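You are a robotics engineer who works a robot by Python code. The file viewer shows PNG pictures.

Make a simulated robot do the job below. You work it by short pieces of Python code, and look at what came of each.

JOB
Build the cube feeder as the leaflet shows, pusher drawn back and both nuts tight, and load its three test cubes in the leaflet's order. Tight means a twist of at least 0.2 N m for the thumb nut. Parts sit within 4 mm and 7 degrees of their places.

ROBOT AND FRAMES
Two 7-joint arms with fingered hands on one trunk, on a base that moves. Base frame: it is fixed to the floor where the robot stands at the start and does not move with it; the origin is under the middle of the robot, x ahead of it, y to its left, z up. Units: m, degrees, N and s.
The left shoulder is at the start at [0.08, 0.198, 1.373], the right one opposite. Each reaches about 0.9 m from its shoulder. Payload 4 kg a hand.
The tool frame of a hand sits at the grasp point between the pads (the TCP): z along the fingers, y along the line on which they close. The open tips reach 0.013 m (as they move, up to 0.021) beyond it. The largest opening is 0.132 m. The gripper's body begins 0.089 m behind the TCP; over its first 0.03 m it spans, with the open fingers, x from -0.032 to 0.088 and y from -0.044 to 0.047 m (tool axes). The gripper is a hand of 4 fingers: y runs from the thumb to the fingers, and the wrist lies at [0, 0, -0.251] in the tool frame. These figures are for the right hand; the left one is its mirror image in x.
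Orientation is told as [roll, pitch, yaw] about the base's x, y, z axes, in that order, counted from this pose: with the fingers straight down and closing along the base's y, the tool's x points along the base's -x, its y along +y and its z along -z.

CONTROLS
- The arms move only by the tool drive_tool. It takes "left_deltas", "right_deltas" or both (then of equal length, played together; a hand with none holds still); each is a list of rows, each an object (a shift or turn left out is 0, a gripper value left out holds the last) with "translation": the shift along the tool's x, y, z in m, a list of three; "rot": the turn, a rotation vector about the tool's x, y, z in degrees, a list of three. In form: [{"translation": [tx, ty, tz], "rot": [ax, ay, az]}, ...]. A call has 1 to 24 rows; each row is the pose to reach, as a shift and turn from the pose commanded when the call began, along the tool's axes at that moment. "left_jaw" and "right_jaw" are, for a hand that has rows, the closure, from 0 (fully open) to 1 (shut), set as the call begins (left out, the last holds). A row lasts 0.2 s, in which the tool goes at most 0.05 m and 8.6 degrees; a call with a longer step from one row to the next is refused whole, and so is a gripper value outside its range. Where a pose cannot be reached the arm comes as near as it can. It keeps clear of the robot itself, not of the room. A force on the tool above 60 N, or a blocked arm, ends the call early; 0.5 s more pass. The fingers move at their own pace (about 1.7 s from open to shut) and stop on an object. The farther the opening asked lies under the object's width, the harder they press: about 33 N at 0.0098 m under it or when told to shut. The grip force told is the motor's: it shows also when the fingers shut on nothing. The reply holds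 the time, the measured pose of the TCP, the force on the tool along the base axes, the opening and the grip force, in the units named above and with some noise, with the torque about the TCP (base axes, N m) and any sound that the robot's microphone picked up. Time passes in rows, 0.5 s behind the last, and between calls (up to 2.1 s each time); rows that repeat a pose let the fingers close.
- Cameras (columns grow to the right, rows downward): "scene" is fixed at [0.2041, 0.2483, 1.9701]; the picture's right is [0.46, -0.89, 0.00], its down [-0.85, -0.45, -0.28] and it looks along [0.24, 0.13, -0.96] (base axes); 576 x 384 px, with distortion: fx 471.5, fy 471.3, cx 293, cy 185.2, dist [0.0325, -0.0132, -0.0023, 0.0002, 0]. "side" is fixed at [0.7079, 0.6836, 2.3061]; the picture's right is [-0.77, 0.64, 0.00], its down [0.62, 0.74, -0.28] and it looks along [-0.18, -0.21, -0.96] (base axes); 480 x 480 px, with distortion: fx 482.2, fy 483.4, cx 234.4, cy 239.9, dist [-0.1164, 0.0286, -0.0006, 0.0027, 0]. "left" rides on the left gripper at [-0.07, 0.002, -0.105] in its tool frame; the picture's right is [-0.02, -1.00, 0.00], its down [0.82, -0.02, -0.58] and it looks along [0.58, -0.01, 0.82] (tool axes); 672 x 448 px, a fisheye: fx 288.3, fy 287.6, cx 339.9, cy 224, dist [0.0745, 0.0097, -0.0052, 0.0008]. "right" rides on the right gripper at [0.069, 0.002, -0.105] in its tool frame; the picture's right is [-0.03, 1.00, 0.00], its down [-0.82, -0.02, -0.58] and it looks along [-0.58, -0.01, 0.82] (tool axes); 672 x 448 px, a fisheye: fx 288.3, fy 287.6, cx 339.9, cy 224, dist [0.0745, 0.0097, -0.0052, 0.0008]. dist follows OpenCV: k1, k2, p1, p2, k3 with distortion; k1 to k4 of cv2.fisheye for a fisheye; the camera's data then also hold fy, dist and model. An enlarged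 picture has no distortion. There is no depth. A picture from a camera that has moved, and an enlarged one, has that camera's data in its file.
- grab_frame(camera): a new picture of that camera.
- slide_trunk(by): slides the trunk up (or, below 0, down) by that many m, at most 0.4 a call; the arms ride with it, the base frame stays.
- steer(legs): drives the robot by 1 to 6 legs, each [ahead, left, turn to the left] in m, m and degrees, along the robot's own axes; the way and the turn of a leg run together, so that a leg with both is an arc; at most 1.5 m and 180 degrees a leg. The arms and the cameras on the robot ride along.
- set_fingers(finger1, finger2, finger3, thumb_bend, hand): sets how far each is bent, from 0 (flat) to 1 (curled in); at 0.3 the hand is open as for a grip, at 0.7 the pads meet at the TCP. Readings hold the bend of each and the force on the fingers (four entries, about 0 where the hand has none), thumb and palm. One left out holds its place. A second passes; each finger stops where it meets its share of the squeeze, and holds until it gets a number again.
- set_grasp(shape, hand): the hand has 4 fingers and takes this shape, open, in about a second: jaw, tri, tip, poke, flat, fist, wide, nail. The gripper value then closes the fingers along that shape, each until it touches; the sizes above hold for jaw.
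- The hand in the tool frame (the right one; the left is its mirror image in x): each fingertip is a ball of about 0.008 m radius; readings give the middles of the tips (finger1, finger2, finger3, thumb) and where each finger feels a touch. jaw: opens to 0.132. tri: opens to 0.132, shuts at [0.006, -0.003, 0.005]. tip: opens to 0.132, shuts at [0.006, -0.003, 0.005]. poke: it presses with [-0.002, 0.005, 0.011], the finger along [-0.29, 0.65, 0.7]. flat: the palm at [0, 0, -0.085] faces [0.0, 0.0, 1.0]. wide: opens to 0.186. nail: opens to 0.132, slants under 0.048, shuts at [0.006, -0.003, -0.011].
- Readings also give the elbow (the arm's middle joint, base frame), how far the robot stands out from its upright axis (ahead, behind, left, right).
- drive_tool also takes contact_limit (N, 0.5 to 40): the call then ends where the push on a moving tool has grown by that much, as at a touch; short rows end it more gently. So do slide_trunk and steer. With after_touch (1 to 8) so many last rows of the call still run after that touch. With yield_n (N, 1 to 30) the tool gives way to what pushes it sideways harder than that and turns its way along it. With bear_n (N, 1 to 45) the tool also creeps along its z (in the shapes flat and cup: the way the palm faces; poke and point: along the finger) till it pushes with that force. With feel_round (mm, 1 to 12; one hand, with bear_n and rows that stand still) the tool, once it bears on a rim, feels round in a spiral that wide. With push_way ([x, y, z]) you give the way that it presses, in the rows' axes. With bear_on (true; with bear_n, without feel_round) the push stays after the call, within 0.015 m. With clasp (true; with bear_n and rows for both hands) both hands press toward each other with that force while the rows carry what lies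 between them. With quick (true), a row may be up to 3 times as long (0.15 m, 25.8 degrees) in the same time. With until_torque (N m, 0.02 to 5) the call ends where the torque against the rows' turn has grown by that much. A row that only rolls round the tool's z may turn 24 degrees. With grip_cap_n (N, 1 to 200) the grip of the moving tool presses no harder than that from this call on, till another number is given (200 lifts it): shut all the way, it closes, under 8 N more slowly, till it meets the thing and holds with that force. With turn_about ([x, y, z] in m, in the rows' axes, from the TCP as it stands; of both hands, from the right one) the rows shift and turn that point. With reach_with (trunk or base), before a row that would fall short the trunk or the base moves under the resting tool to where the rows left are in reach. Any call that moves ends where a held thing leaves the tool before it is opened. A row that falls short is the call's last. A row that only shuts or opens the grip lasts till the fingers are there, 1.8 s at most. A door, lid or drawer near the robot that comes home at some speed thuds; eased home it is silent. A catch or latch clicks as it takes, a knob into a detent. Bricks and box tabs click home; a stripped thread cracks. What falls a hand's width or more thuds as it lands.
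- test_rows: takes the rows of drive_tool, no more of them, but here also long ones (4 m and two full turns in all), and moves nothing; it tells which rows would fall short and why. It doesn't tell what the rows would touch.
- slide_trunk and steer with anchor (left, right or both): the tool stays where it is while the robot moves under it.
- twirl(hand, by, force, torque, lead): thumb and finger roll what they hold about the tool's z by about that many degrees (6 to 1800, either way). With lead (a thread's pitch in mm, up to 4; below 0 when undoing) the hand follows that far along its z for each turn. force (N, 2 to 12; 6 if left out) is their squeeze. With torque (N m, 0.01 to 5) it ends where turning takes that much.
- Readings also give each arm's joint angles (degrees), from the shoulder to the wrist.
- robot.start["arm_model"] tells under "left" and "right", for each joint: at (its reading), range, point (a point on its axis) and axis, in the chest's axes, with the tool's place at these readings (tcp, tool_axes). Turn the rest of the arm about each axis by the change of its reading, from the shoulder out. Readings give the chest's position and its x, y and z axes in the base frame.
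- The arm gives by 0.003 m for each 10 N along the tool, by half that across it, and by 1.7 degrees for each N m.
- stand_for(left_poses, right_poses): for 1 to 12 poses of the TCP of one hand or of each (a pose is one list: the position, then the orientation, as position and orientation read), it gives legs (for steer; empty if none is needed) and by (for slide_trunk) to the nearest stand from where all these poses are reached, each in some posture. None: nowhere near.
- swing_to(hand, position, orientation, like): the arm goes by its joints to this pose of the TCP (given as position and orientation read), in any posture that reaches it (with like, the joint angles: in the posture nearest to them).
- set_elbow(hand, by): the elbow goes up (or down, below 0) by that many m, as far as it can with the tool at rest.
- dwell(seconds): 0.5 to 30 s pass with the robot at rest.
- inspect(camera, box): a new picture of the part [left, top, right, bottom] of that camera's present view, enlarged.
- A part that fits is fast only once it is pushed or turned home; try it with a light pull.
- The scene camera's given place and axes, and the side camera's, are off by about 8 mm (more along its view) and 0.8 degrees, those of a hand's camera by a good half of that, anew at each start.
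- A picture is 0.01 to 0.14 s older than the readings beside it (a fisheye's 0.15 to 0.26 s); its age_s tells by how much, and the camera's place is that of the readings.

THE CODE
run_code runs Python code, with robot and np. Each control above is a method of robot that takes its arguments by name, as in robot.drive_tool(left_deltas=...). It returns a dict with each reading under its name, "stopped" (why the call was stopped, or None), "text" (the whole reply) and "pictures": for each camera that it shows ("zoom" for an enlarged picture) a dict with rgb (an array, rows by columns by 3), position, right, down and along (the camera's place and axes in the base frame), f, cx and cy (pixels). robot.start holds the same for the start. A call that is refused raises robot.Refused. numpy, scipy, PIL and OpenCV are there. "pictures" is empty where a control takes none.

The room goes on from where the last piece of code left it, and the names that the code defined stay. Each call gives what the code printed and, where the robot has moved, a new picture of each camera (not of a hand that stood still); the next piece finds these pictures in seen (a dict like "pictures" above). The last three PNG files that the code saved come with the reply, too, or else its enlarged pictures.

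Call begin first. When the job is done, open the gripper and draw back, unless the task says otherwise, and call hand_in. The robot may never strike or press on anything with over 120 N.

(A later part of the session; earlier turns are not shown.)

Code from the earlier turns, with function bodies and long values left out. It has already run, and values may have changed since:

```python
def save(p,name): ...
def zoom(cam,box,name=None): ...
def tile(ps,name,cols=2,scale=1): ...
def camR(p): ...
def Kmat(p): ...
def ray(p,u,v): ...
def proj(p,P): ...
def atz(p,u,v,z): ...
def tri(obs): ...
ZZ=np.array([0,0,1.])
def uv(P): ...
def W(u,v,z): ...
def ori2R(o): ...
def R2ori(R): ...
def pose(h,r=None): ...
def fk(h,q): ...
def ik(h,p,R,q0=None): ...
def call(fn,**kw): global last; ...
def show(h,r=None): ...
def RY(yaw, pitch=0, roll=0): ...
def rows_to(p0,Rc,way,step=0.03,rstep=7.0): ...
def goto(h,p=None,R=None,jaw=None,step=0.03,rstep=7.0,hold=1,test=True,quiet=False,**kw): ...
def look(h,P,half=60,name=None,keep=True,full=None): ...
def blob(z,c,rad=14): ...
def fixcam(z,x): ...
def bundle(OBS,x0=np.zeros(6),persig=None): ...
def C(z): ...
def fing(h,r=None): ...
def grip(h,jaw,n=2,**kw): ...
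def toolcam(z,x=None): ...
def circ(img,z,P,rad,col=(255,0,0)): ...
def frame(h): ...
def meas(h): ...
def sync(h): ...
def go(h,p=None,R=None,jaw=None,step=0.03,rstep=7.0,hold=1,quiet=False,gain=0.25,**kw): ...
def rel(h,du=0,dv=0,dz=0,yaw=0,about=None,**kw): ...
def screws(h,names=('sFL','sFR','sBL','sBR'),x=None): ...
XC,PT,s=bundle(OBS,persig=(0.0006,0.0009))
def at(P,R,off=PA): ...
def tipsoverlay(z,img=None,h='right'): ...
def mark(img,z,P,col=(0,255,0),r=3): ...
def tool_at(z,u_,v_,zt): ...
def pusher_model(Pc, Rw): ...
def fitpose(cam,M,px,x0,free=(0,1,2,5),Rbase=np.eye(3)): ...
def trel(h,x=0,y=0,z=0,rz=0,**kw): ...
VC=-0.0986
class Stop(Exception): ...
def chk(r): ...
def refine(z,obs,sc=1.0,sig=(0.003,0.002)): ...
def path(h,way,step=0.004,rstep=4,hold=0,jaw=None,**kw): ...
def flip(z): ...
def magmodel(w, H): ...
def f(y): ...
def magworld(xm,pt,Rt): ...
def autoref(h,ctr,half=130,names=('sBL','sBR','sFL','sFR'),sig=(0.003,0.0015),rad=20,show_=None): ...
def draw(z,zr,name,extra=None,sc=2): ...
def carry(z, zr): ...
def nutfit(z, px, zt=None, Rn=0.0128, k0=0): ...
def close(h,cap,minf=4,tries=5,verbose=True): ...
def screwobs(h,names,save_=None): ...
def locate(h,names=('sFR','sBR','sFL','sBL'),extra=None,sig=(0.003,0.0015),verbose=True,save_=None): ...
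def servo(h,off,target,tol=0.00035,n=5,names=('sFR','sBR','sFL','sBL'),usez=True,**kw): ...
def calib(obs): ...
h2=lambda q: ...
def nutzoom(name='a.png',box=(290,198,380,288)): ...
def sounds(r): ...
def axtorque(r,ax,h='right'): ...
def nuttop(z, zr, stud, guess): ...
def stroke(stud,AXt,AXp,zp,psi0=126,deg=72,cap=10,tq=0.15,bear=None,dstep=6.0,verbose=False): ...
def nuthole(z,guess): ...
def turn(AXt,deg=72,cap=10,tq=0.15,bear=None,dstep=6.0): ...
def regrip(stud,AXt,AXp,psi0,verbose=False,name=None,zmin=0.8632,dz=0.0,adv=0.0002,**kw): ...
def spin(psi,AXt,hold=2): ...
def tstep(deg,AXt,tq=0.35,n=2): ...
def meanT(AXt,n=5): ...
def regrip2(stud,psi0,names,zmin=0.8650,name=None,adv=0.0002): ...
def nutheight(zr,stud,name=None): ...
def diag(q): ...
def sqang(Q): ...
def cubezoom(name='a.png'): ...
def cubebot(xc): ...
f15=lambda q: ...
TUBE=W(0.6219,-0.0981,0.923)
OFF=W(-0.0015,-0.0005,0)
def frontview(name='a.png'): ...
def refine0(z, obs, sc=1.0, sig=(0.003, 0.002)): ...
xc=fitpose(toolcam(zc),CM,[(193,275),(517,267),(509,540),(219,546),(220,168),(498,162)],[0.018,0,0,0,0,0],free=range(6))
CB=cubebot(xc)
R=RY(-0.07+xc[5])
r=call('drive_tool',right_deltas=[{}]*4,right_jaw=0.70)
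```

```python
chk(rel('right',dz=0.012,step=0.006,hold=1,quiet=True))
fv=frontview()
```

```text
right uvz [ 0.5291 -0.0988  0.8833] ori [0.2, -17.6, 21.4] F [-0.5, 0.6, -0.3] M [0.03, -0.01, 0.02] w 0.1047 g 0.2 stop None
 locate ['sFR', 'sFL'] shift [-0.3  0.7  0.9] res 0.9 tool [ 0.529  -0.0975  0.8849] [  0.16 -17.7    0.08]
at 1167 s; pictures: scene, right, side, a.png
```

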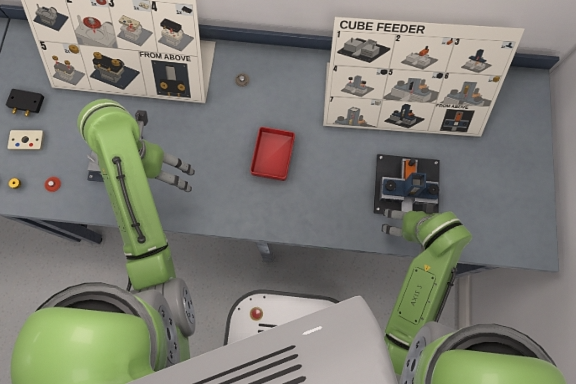

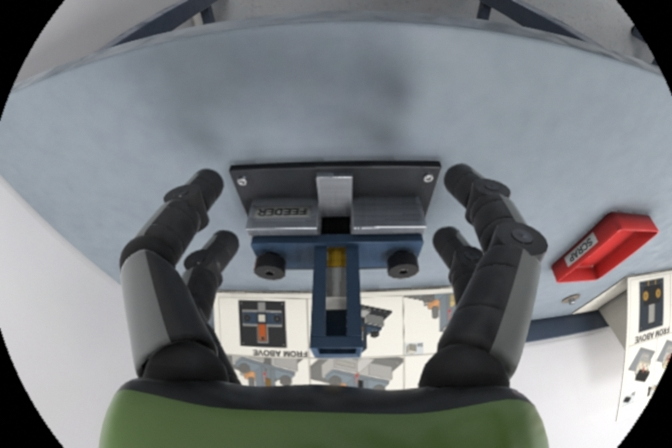

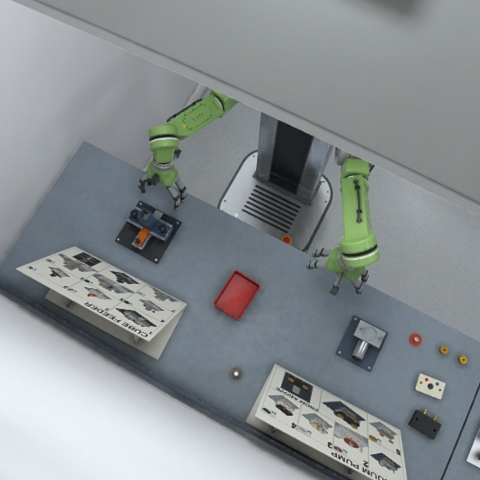

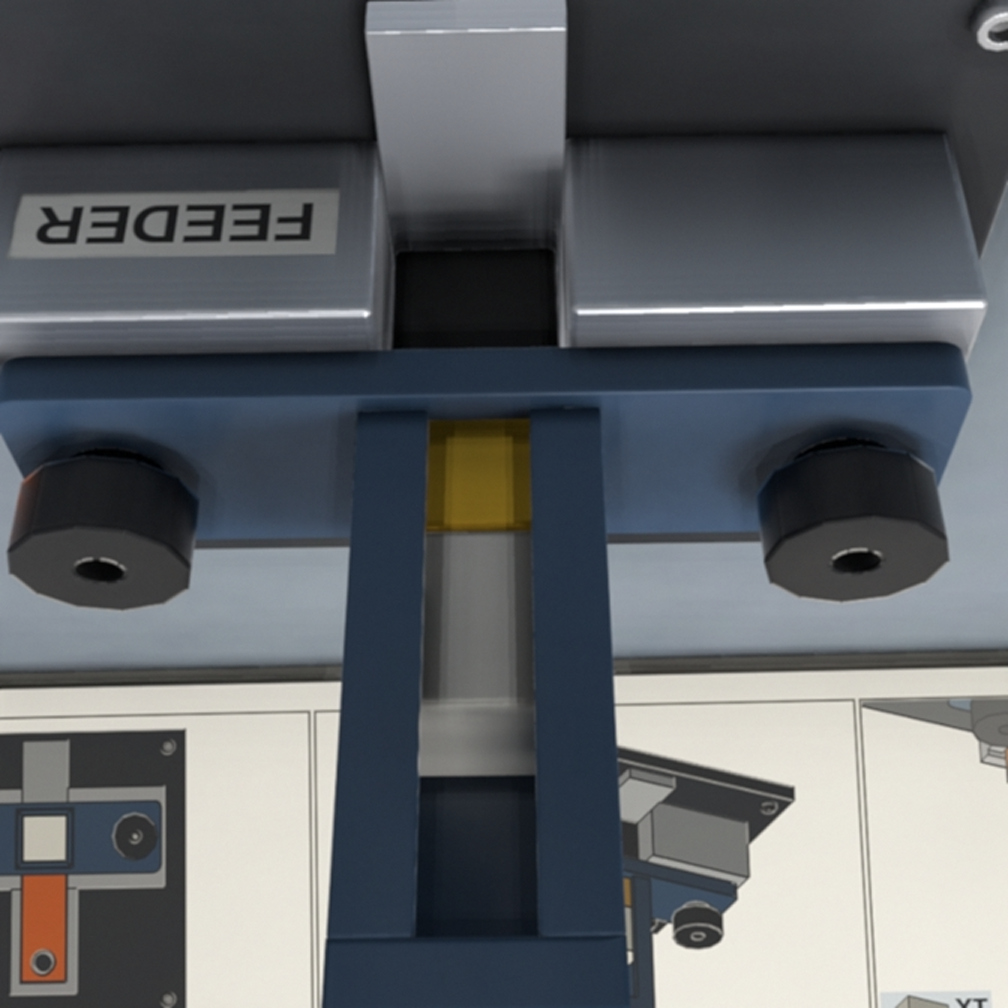

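```python
for q in [(397,253),(553,250)]:
    print('black bottom front',uv(atz(fv,*f15(q),0.8137)))
def atu(p,a,b,u):
    o,d=ray(p,a,b); ou=uv(o); du_=uv(o+d)-ou
    return ou+du_*(u-ou[0])/du_[0]
for nm,q in [('yellow/white seam',(478,531)),('white top front',(478,703))]:
    print(nm,atu(fv,*f15(q),0.610))
print('white top rear', uv(atz(fv,*f15((478,776)),0.8137+3*0.0239)))
print('block front bottom', uv(atz(fv,*f15((570,138)),0.8117)), 'block front top',uv(atz(fv,*f15((576,313)),0.8388)))
print('plate front bottom', uv(atz(fv,*f15((478,348)),0.8388)))
z=look('right',W(0.612,VC,0.822),32,keep=False)
im=np.clip((z['rgb'].astype(float)/255)**0.55*255,0,255).astype(np.uint8)
from PIL import Image
Image.fromarray(im).save('b.png')
```

```text
black bottom front [ 0.6148 -0.111   0.8137]
black bottom front [ 0.6148 -0.0872  0.8137]
yellow/white seam [ 0.61   -0.0984  0.8643]
white top front [ 0.61   -0.0984  0.8879]
white top rear [ 0.6417 -0.0994  0.8854]
block front bottom [ 0.5918 -0.0849  0.8117] block front top [ 0.5968 -0.0849  0.8388]
plate front bottom [ 0.6046 -0.0983  0.8388]
at 1167 s; pictures: b.png
```

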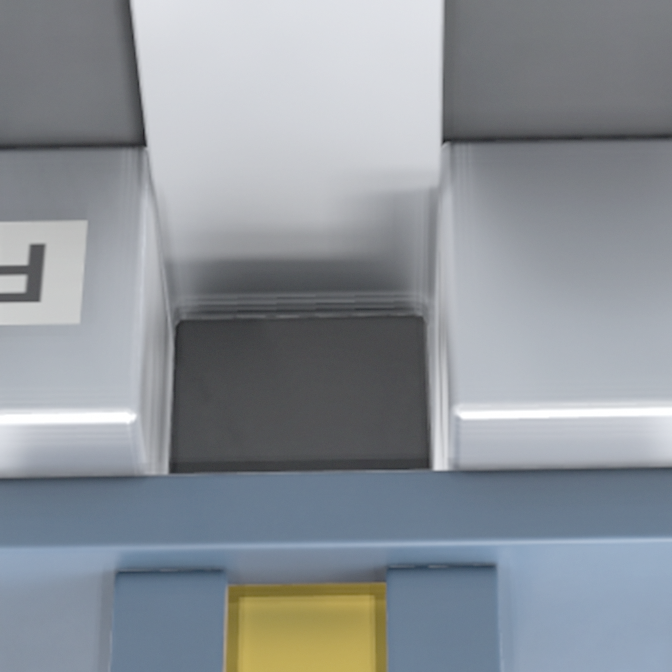

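```python
chk(go('right',W(0.53,VC,0.93),RY(0,-5),hold=1,quiet=True))
chk(go('right',W(0.555,VC,0.93),RY(0,0),hold=4))
zrA,pt,Rt,k=locate('right',save_='c.png')
zA=carry(look('right',W(0.608,VC,0.82),36,keep=False),zrA)
def gam(z,name,g=0.55):
    Image.fromarray(np.clip((z['rgb'].astype(float)/255)**g*255,0,255).astype(np.uint8)).save(name)
gam(zA,'a.png')
zA2=carry(look('right',W(0.615,VC,0.83),100,keep=False),zrA); gam(zA2,'b.png',0.8)
print(uv(zrA['position']))
print({k:uv(v) for k,v in PT.items()})
```

```text
right uvz [ 0.5568 -0.0998  0.9302] ori [0.1, 0.0, 21.6] F [0.0, -0.1, 0.6] M [-0.01, -0.01, 0.01] w 0.1047 g 0.2 stop None
 locate ['sFR', 'sBR', 'sFL', 'sBL'] shift [-1.4 -0.4 -0. ] res 0.4 tool [ 0.5554 -0.0985  0.9312] [0.18 0.02 0.16]
[ 0.4799 -0.0937  1.0393]
{'LbBI': array([ 0.6485, -0.0848,  0.8395]), 'LbBO': array([ 0.6485, -0.0305,  0.8392]), 'LbFI': array([ 0.5945, -0.0846,  0.8386]), 'LbFO': array([ 0.5948, -0.0305,  0.8386]), 'RbBI': array([ 0.6485, -0.1124,  0.8388]), 'RbBO': array([ 0.6484, -0.1668,  0.8389]), 'RbFI': array([ 0.5943, -0.1118,  0.8382]), 'RbFO': array([ 0.5944, -0.1667,  0.8385]), 'fL': array([ 0.568 , -0.0855,  0.8134]), 'fR': array([ 0.5678, -0.1111,  0.814 ]), 'sBL': array([ 0.7098, -0.0281,  0.811 ]), 'sBR': array([ 0.7097, -0.1694,  0.8106]), 'sFL': array([ 0.5726, -0.028 ,  0.8112]), 'sFR': array([ 0.5723, -0.1692,  0.811 ]), 'stL': array([ 0.6217, -0.0466,  0.86  ]), 'stR': array([ 0.6215, -0.1505,  0.8596]), 'wL': array([ 0.7055, -0.08  ,  0.8277]), 'wR': array([ 0.7054, -0.1174,  0.8276])}
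at 1170 s; pictures: scene, right, side, c.png, a.png, b.png
```

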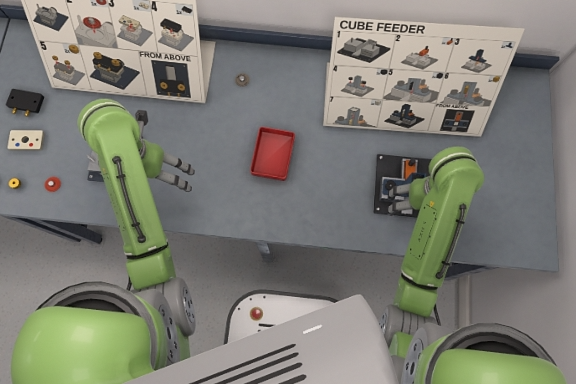

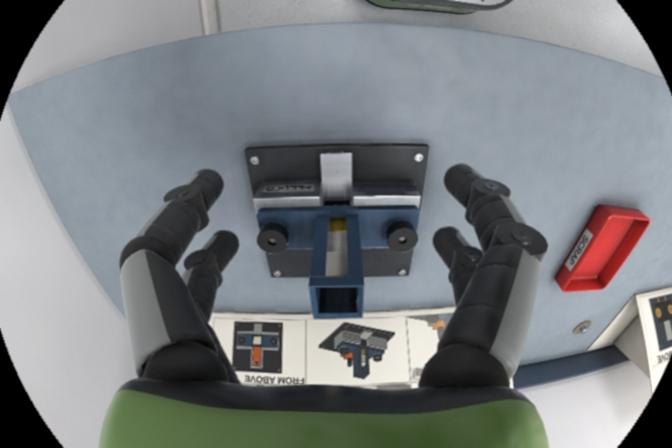

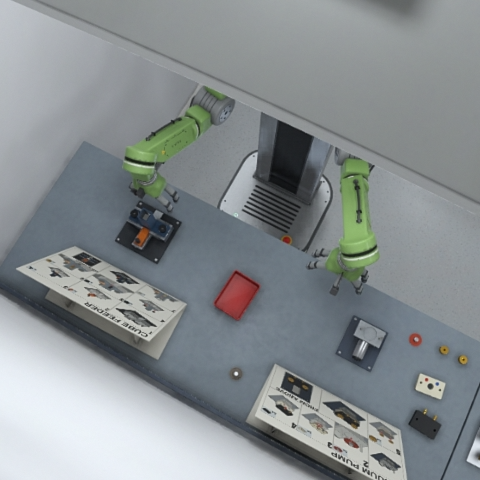

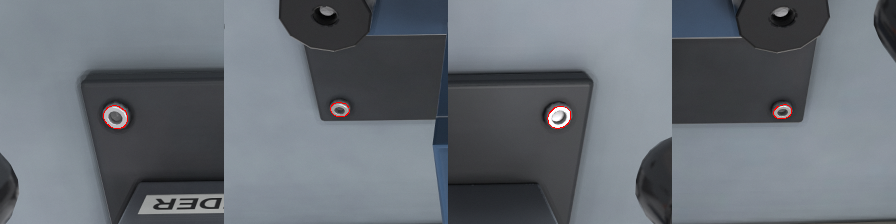

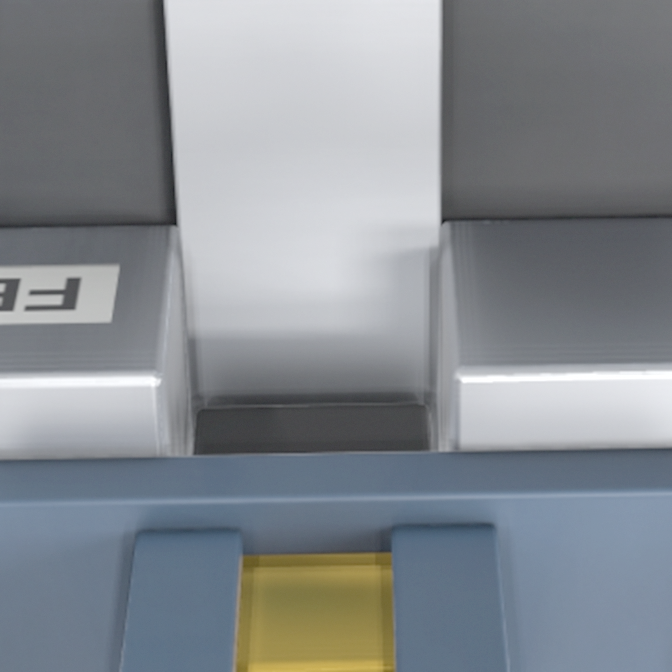

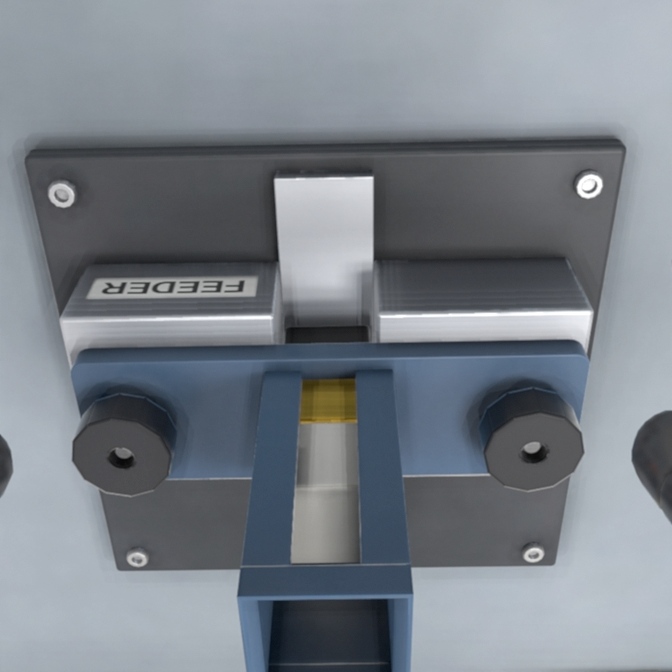

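```python
for q in [(203,408),(425,404)]:
    print('black bottom front',uv(atz(zA,*q,0.8137)), uv(atz(zA,*q,0.8142)))
print('plate front bottom',uv(atz(zA,320,454,0.8388)))
print('block front bottom',uv(atz(zA,470,220,0.809)),uv(atz(zA,150,226,0.809)))
print('block front top hl',uv(atz(zA,500,376,0.8385)))
print('strip front',uv(atz(zA2,324,177,0.8137)))
print('seam',atu(zA2,328,423,0.610),'white top',atu(zA2,328,488,0.610))
print('tube front top',uv(atz(zA2,325,596,0.923)))
# two-view intersection of the black cube's lower front edge
def line(p,a,b):
    o,d=ray(p,a,b); ou=uv(o); return ou,uv(o+d)-ou
o1,d1=line(zA,314,406); o2,d2=line(fv,*f15((475,251.5)))
A=np.array([[d1[0],-d2[0]],[d1[2],-d2[2]]]); t=np.linalg.solve(A,(o2-o1)[[0,2]]); print('intersect',o1+d1*t[0])
o1,d1=line(zA,470,220); o2,d2=line(fv,*f15((600,137)))
A=np.array([[d1[0],-d2[0]],[d1[2],-d2[2]]]); t=np.linalg.solve(A,(o2-o1)[[0,2]]); print('block foot',o1+d1*t[0])
o1,d1=line(zA2,324,177); o2,d2=line(fv,*f15((466,31)))
A=np.array([[d1[0],-d2[0]],[d1[2],-d2[2]]]); t=np.linalg.solve(A,(o2-o1)[[0,2]]); print('strip front',o1+d1*t[0])
```

```text
black bottom front [ 0.6131 -0.1103  0.8137] [ 0.6128 -0.1103  0.8142]
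black bottom front [ 0.613  -0.0872  0.8137] [ 0.6127 -0.0872  0.8142]
plate front bottom [ 0.6035 -0.0977  0.8388]
block front bottom [ 0.5943 -0.0825  0.809 ] [ 0.5944 -0.1149  0.809 ]
block front top hl [ 0.5956 -0.081   0.8385]
strip front [ 0.5677 -0.0986  0.8137]
seam [ 0.61   -0.0982  0.8649] white top [ 0.61   -0.0981  0.8889]
tube front top [ 0.6072 -0.0983  0.923 ]
intersect [ 0.6115 -0.0987  0.8163]
block foot [ 0.594  -0.0825  0.8096]
strip front [ 0.567  -0.0985  0.8157]
at 1170 s; pictures: none, as the robot has not moved
```

```python
chk(go('right',W(0.572,VC,0.945),RY(0,0),hold=5))
zrB,pt,Rt,k=locate('right')
zB=carry(look('right',W(0.600,VC,0.82),42,keep=False),zrB); gam(zB,'a.png')
chk(go('right',W(0.535,VC,0.925),RY(0,-8),hold=5))
zrC,pt,Rt,k=locate('right',save_='c.png')
zC=carry(look('right',W(0.596,VC,0.82),42,keep=False),zrC); gam(zC,'b.png')
print(uv(zrB['position']),uv(zrC['position']))
```

```text
right uvz [ 0.5743 -0.0975  0.9448] ori [0.1, -0.1, 21.6] F [0.3, -0.1, 0.5] M [-0.01, 0.01, 0.0] w 0.1047 g 0.1 stop None
 locate ['sFR', 'sBR', 'sFL', 'sBL'] shift [ 1.3  1.2 -0.7] res 0.7 tool [ 0.5744 -0.0978  0.9439] [0.19 0.08 0.14]
right uvz [ 0.5359 -0.0975  0.9255] ori [-0.1, -7.6, 21.7] F [1.0, 0.9, 0.2] M [-0.02, 0.02, -0.01] w 0.1047 g 0.0 stop None
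 locate ['sFR', 'sBR', 'sFL', 'sBL'] shift [ 0.3  0.3 -0.2] res 0.2 tool [ 0.5371 -0.0979  0.9252] [-0.02 -7.66  0.2 ]
[ 0.4991 -0.0931  1.0521] [ 0.4479 -0.0929  1.0223]
at 1173 s; pictures: scene, right, side, a.png, c.png, b.png
```

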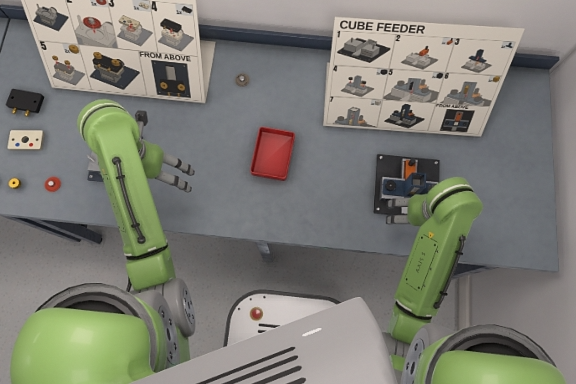

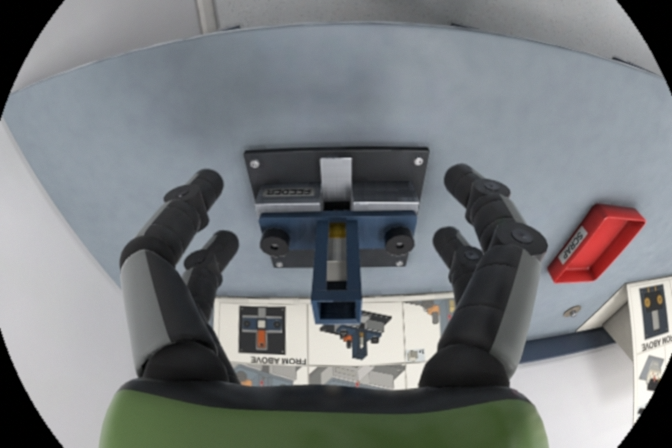

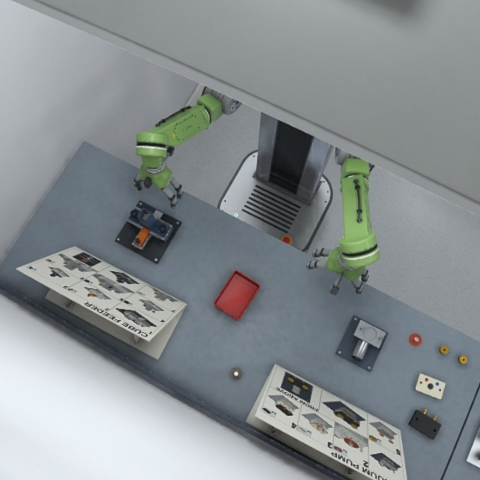

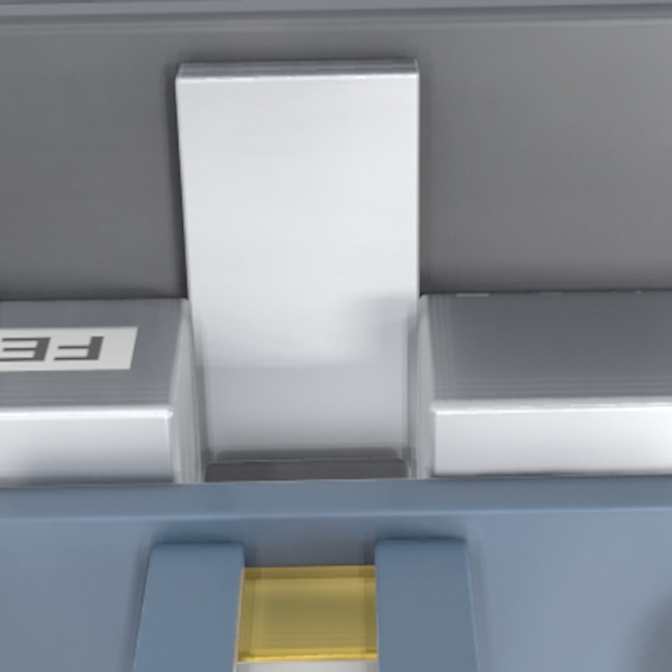

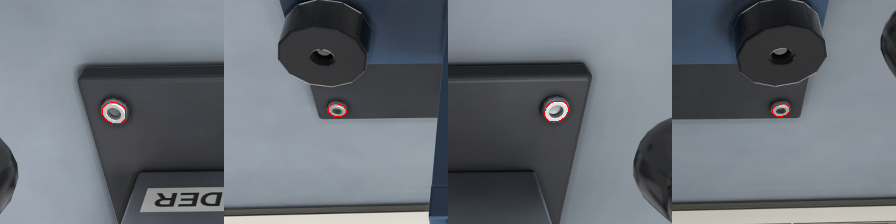

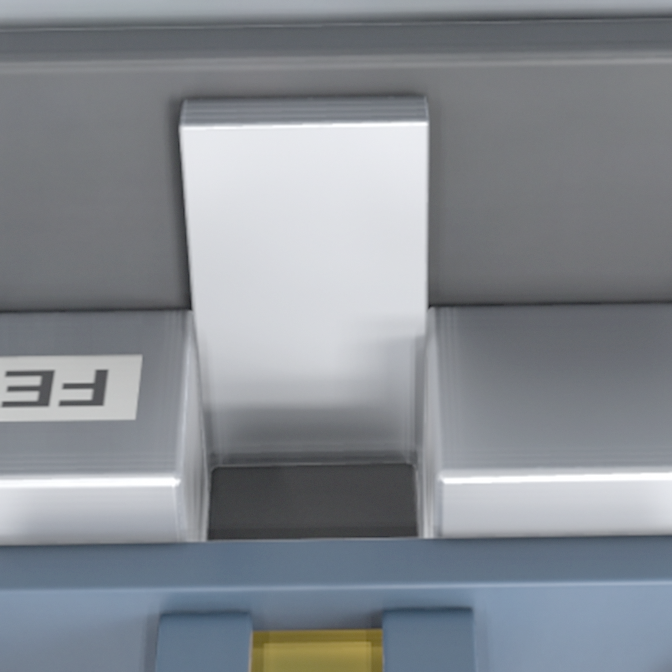

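```python
def inter(L):
    A=[];b=[]
    for p,a,c in L:
        o,d=line(p,a,c); n=np.array([d[2],-d[0]]); n/=np.linalg.norm(n); A.append(n); b.append(n@o[[0,2]])
    A=np.array(A); b=np.array(b); s=np.linalg.lstsq(A,b,rcond=None)[0]; return np.round(s,4), np.round((A@s-b)*1000,2)
cubeL=[(zB,308,460.5),(zA,314,406),(zC,315,465),(fv,*f15((475,251.5)))]
stripL=[(zB,298,75.5),(zA2,324,177),(zC,305,124),(fv,*f15((466,31)))]
footL=[(zB,440,295),(zA,470,220),(zC,450,307),(fv,*f15((600,137)))]
for nm,L,z0 in (('cube',cubeL,0.814),('strip',stripL,0.814),('foot',footL,0.809)):
    print(nm,inter(L[:3]),inter(L),[uv(atz(*l,z0))[0] for l in L])
```

```text
cube (array([0.6121, 0.8153]), array([ 0., -0.,  0.])) (array([0.6116, 0.8161]), array([ 0.08, -0.01, -0.14,  0.07])) [np.float64(0.6127349168094098), np.float64(0.6128743983221768), np.float64(0.6131394479088788), np.float64(0.6144264529005683)]
strip (array([0.5675, 0.8145]), array([ 0.06, -0.1 ,  0.04])) (array([0.5672, 0.8153]), array([ 0.13, -0.1 , -0.1 ,  0.07])) [np.float64(0.5677182597684083), np.float64(0.5676050576264382), np.float64(0.5678440148155635), np.float64(0.5685459179383758)]
foot (array([0.5944, 0.809 ]), array([ 0.06, -0.09,  0.04])) (array([0.5943, 0.8094]), array([ 0.09, -0.1 , -0.02,  0.03])) [np.float64(0.5944980040567092), np.float64(0.5943359409748249), np.float64(0.5944902849408882), np.float64(0.5947023013578764)]
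at 1173 s; pictures: none, as the robot has not moved
```

```python
chk(go('right',W(0.54,VC,0.985),RY(0,0),hold=1,quiet=True))
chk(go('right',W(0.6976,-0.1036,0.985),RY(0,0),hold=5))
zrT,pt,Rt,k=locate('right')
zT=carry(look('right',W(0.645,VC,0.84),105,keep=False),zrT); gam(zT,'a.png',0.8)
zP=carry(look('right',W(0.695,VC,0.83),36,keep=False),zrT); gam(zP,'b.png',0.9)
zS=carry(look('right',W(0.622,VC,0.89),40,keep=False),zrT); gam(zS,'c.png',0.7)
print(uv(zrT['position']))
```

```text
OFF by [2.4121 1.0138 2.4949] [-0.0647 -0.0351  0.123 ]
right uvz [ 0.7005 -0.103   0.9873] ori [-0.1, 0.0, 21.6] F [0.1, -0.7, 0.3] M [0.01, 0.01, -0.02] w 0.1047 g 0.1 stop None
 locate ['sBR', 'sBL'] shift [-2.5 -0.5 -0.6] res 0.8 tool [ 0.6971 -0.1026  0.9871] [-0.05 -0.01  0.15]
[ 0.6215 -0.0974  1.0952]
at 1176 s; pictures: scene, right, side, a.png, b.png, c.png
```

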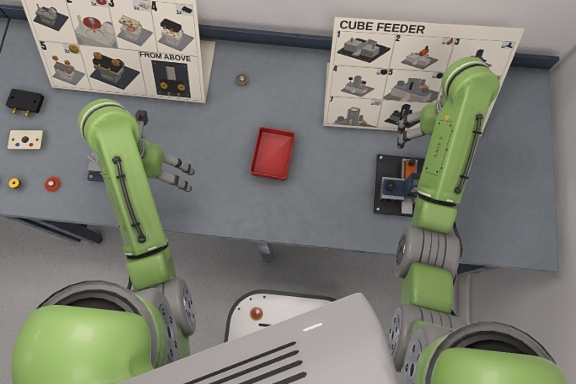

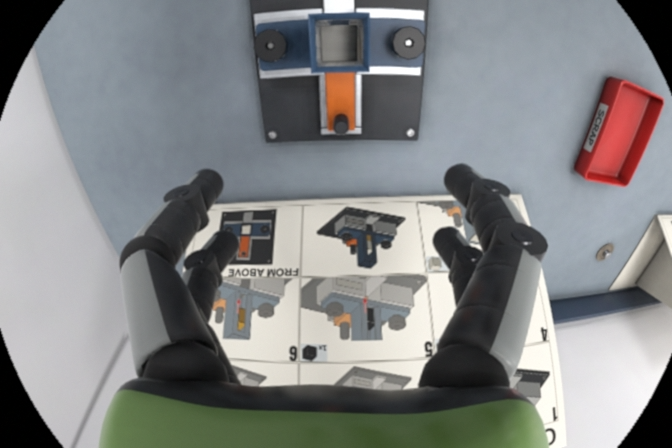

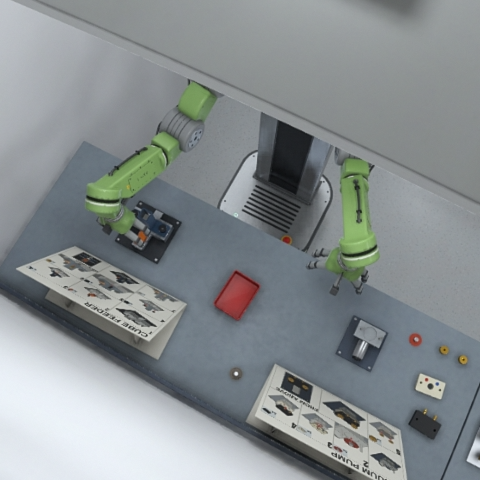

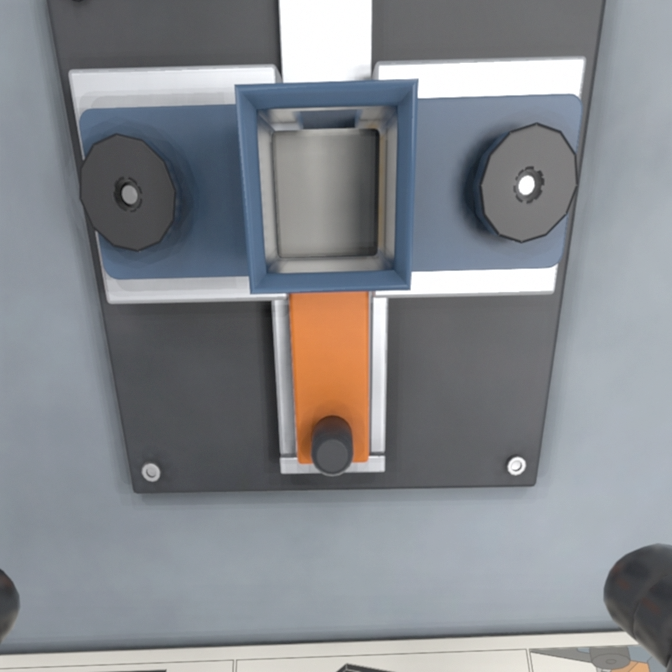

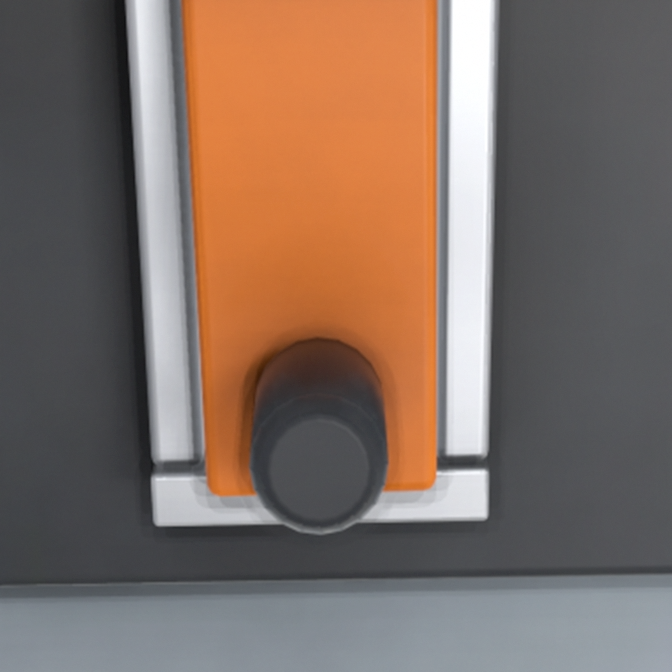

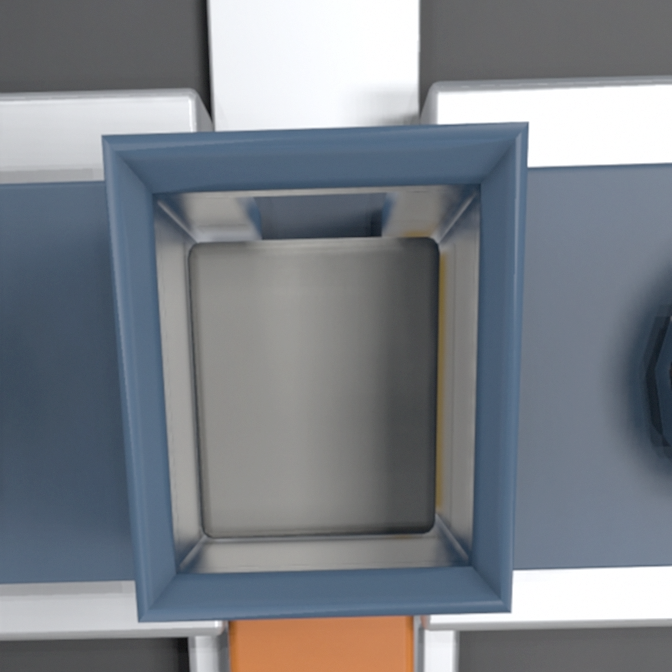

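```python
chk(go('right',W(0.60,-0.10,1.03),RY(0,0),hold=1,quiet=True))
chk(go('right',W(0.50,-0.10,1.04),RY(0,0),jaw=0.0,hold=6))
r=robot.dwell(seconds=2); print([l for l in r['text'].split('\n') if 'sound' in l.lower() or 'width' in l])
z1=robot.inspect(camera='scene',box=[320,12,530,145])['pictures']['zoom']; Image.fromarray(z1['rgb']).save('a.png')
z2=robot.inspect(camera='scene',box=[360,140,460,230])['pictures']['zoom']; Image.fromarray(z2['rgb']).save('b.png')
st=robot.start['pictures']
now={c:robot.grab_frame(camera=c)['pictures'][c]['rgb'] for c in ('scene','side')}
im=np.zeros((384+480,1152,3),np.uint8); im[:384,:576]=st['scene']['rgb']; im[:384,576:]=now['scene']; im[384:,:480]=st['side']['rgb']; im[384:,576:1056]=now['side']
Image.fromarray(im).save('c.png')
```

```text
OFF by [50.0765  0.3057 -6.9842] [-0.0544 -0.0677  0.0875]
right uvz [ 0.5503 -0.1006  1.0325] ori [-0.1, 0.0, 21.6] F [-0.5, 0.4, -0.5] M [0.01, -0.04, 0.0] w 0.1319 g 0.0 stop None
['left_width: 0.1317', 'right_width: 0.1319']
at 1181 s; pictures: scene, right, side, a.png, b.png, c.png
```

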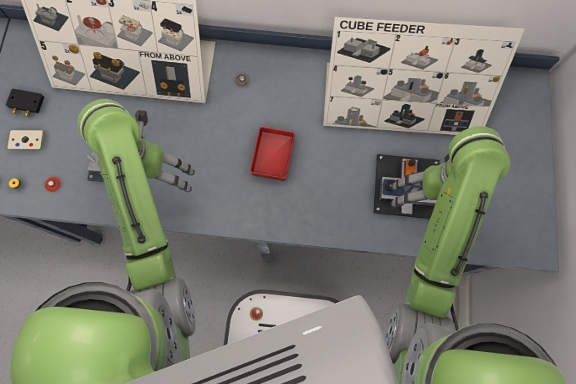

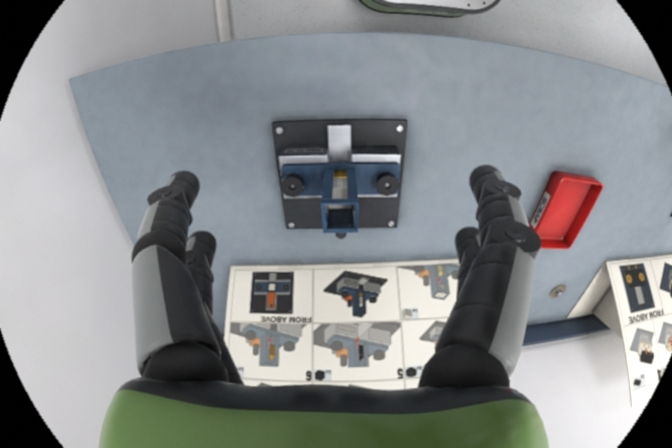

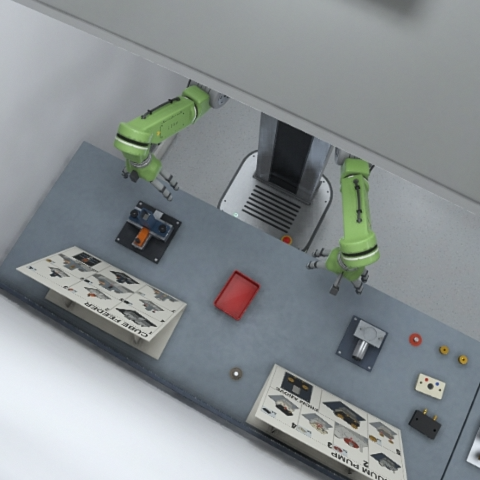

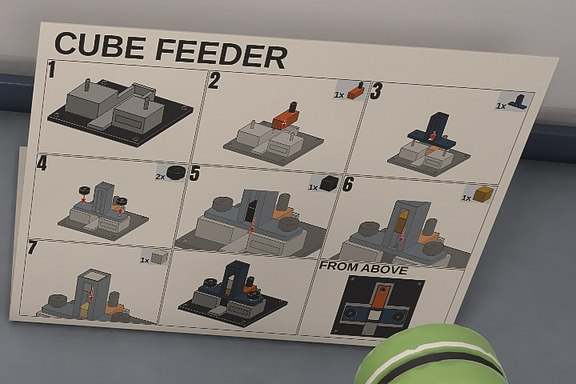

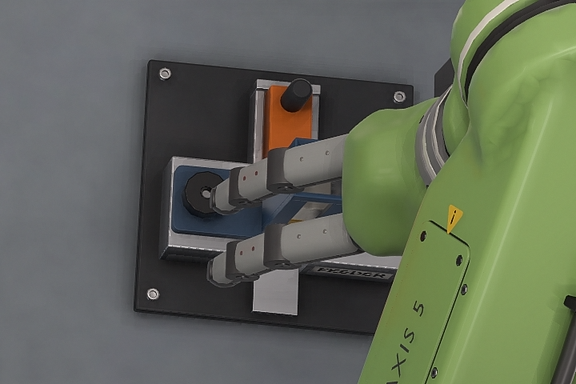

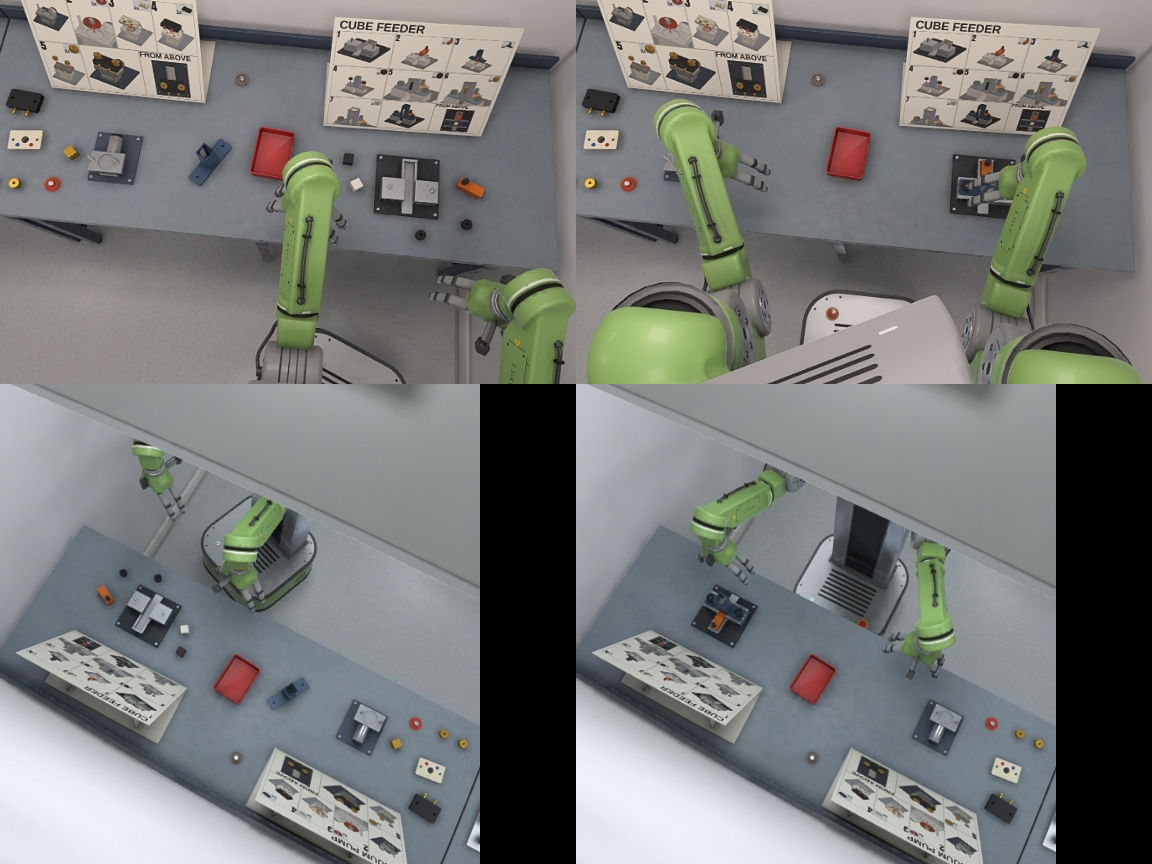

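```python
sync('right')
r=robot.slide_trunk(by=0.06); print(r['stopped'], uv(np.array(r['right_position'])), uv(np.array(r['left_position'])), r['right_contact_force'], r['right_width'])
sync('right')
z=look('right',W(0.625,VC,0.85),62,keep=False); gam(z,'a.png',0.8)
z2=robot.inspect(camera='side',box=[105,185,195,275])['pictures']['zoom']; Image.fromarray(z2['rgb']).save('b.png')
```

```text
None [ 0.5515 -0.1005  1.0695] [0.5397 0.4823 1.0643] [-0.4, -0.1, -0.2] 0.1319
at 1182 s; pictures: scene, right, left, side, a.png, b.png
```

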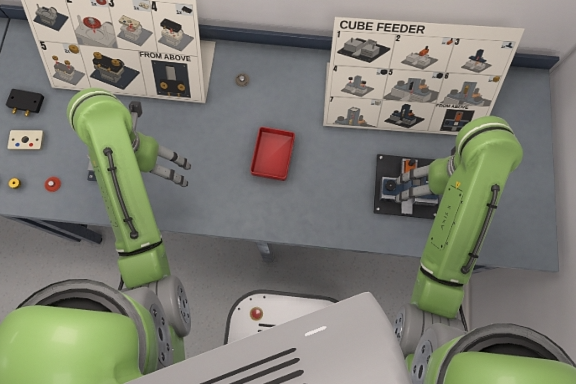

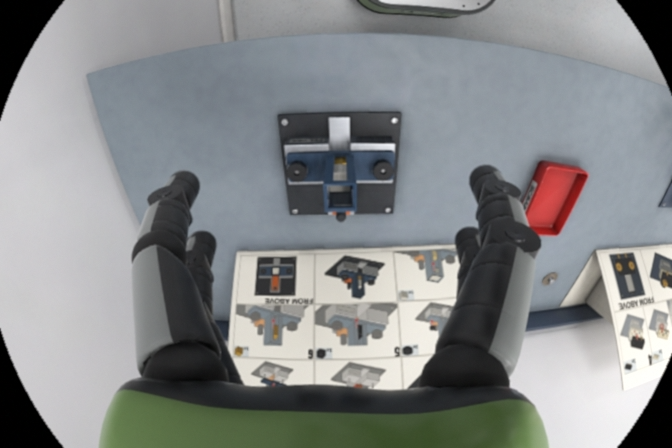

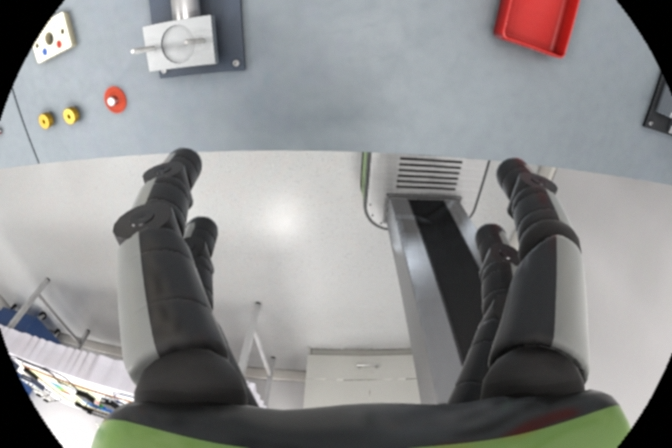

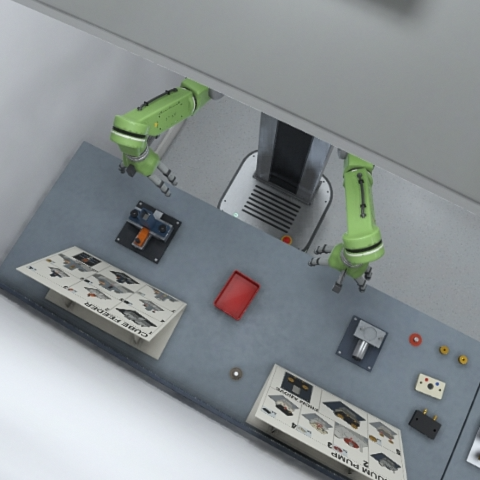

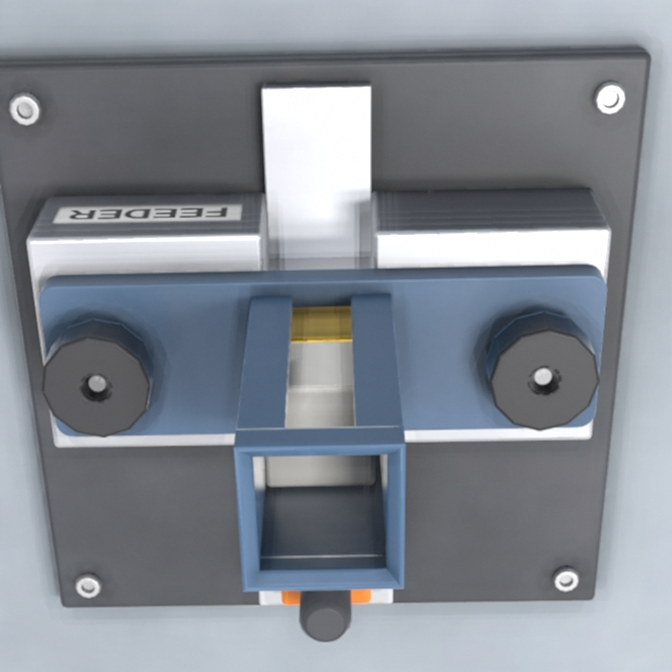

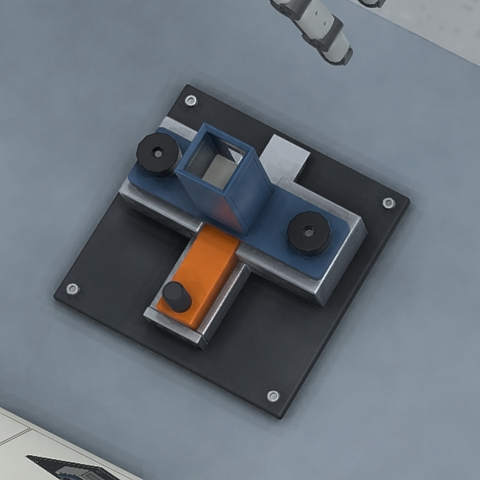

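Request:
hand_in()

```text
Handed in.
```

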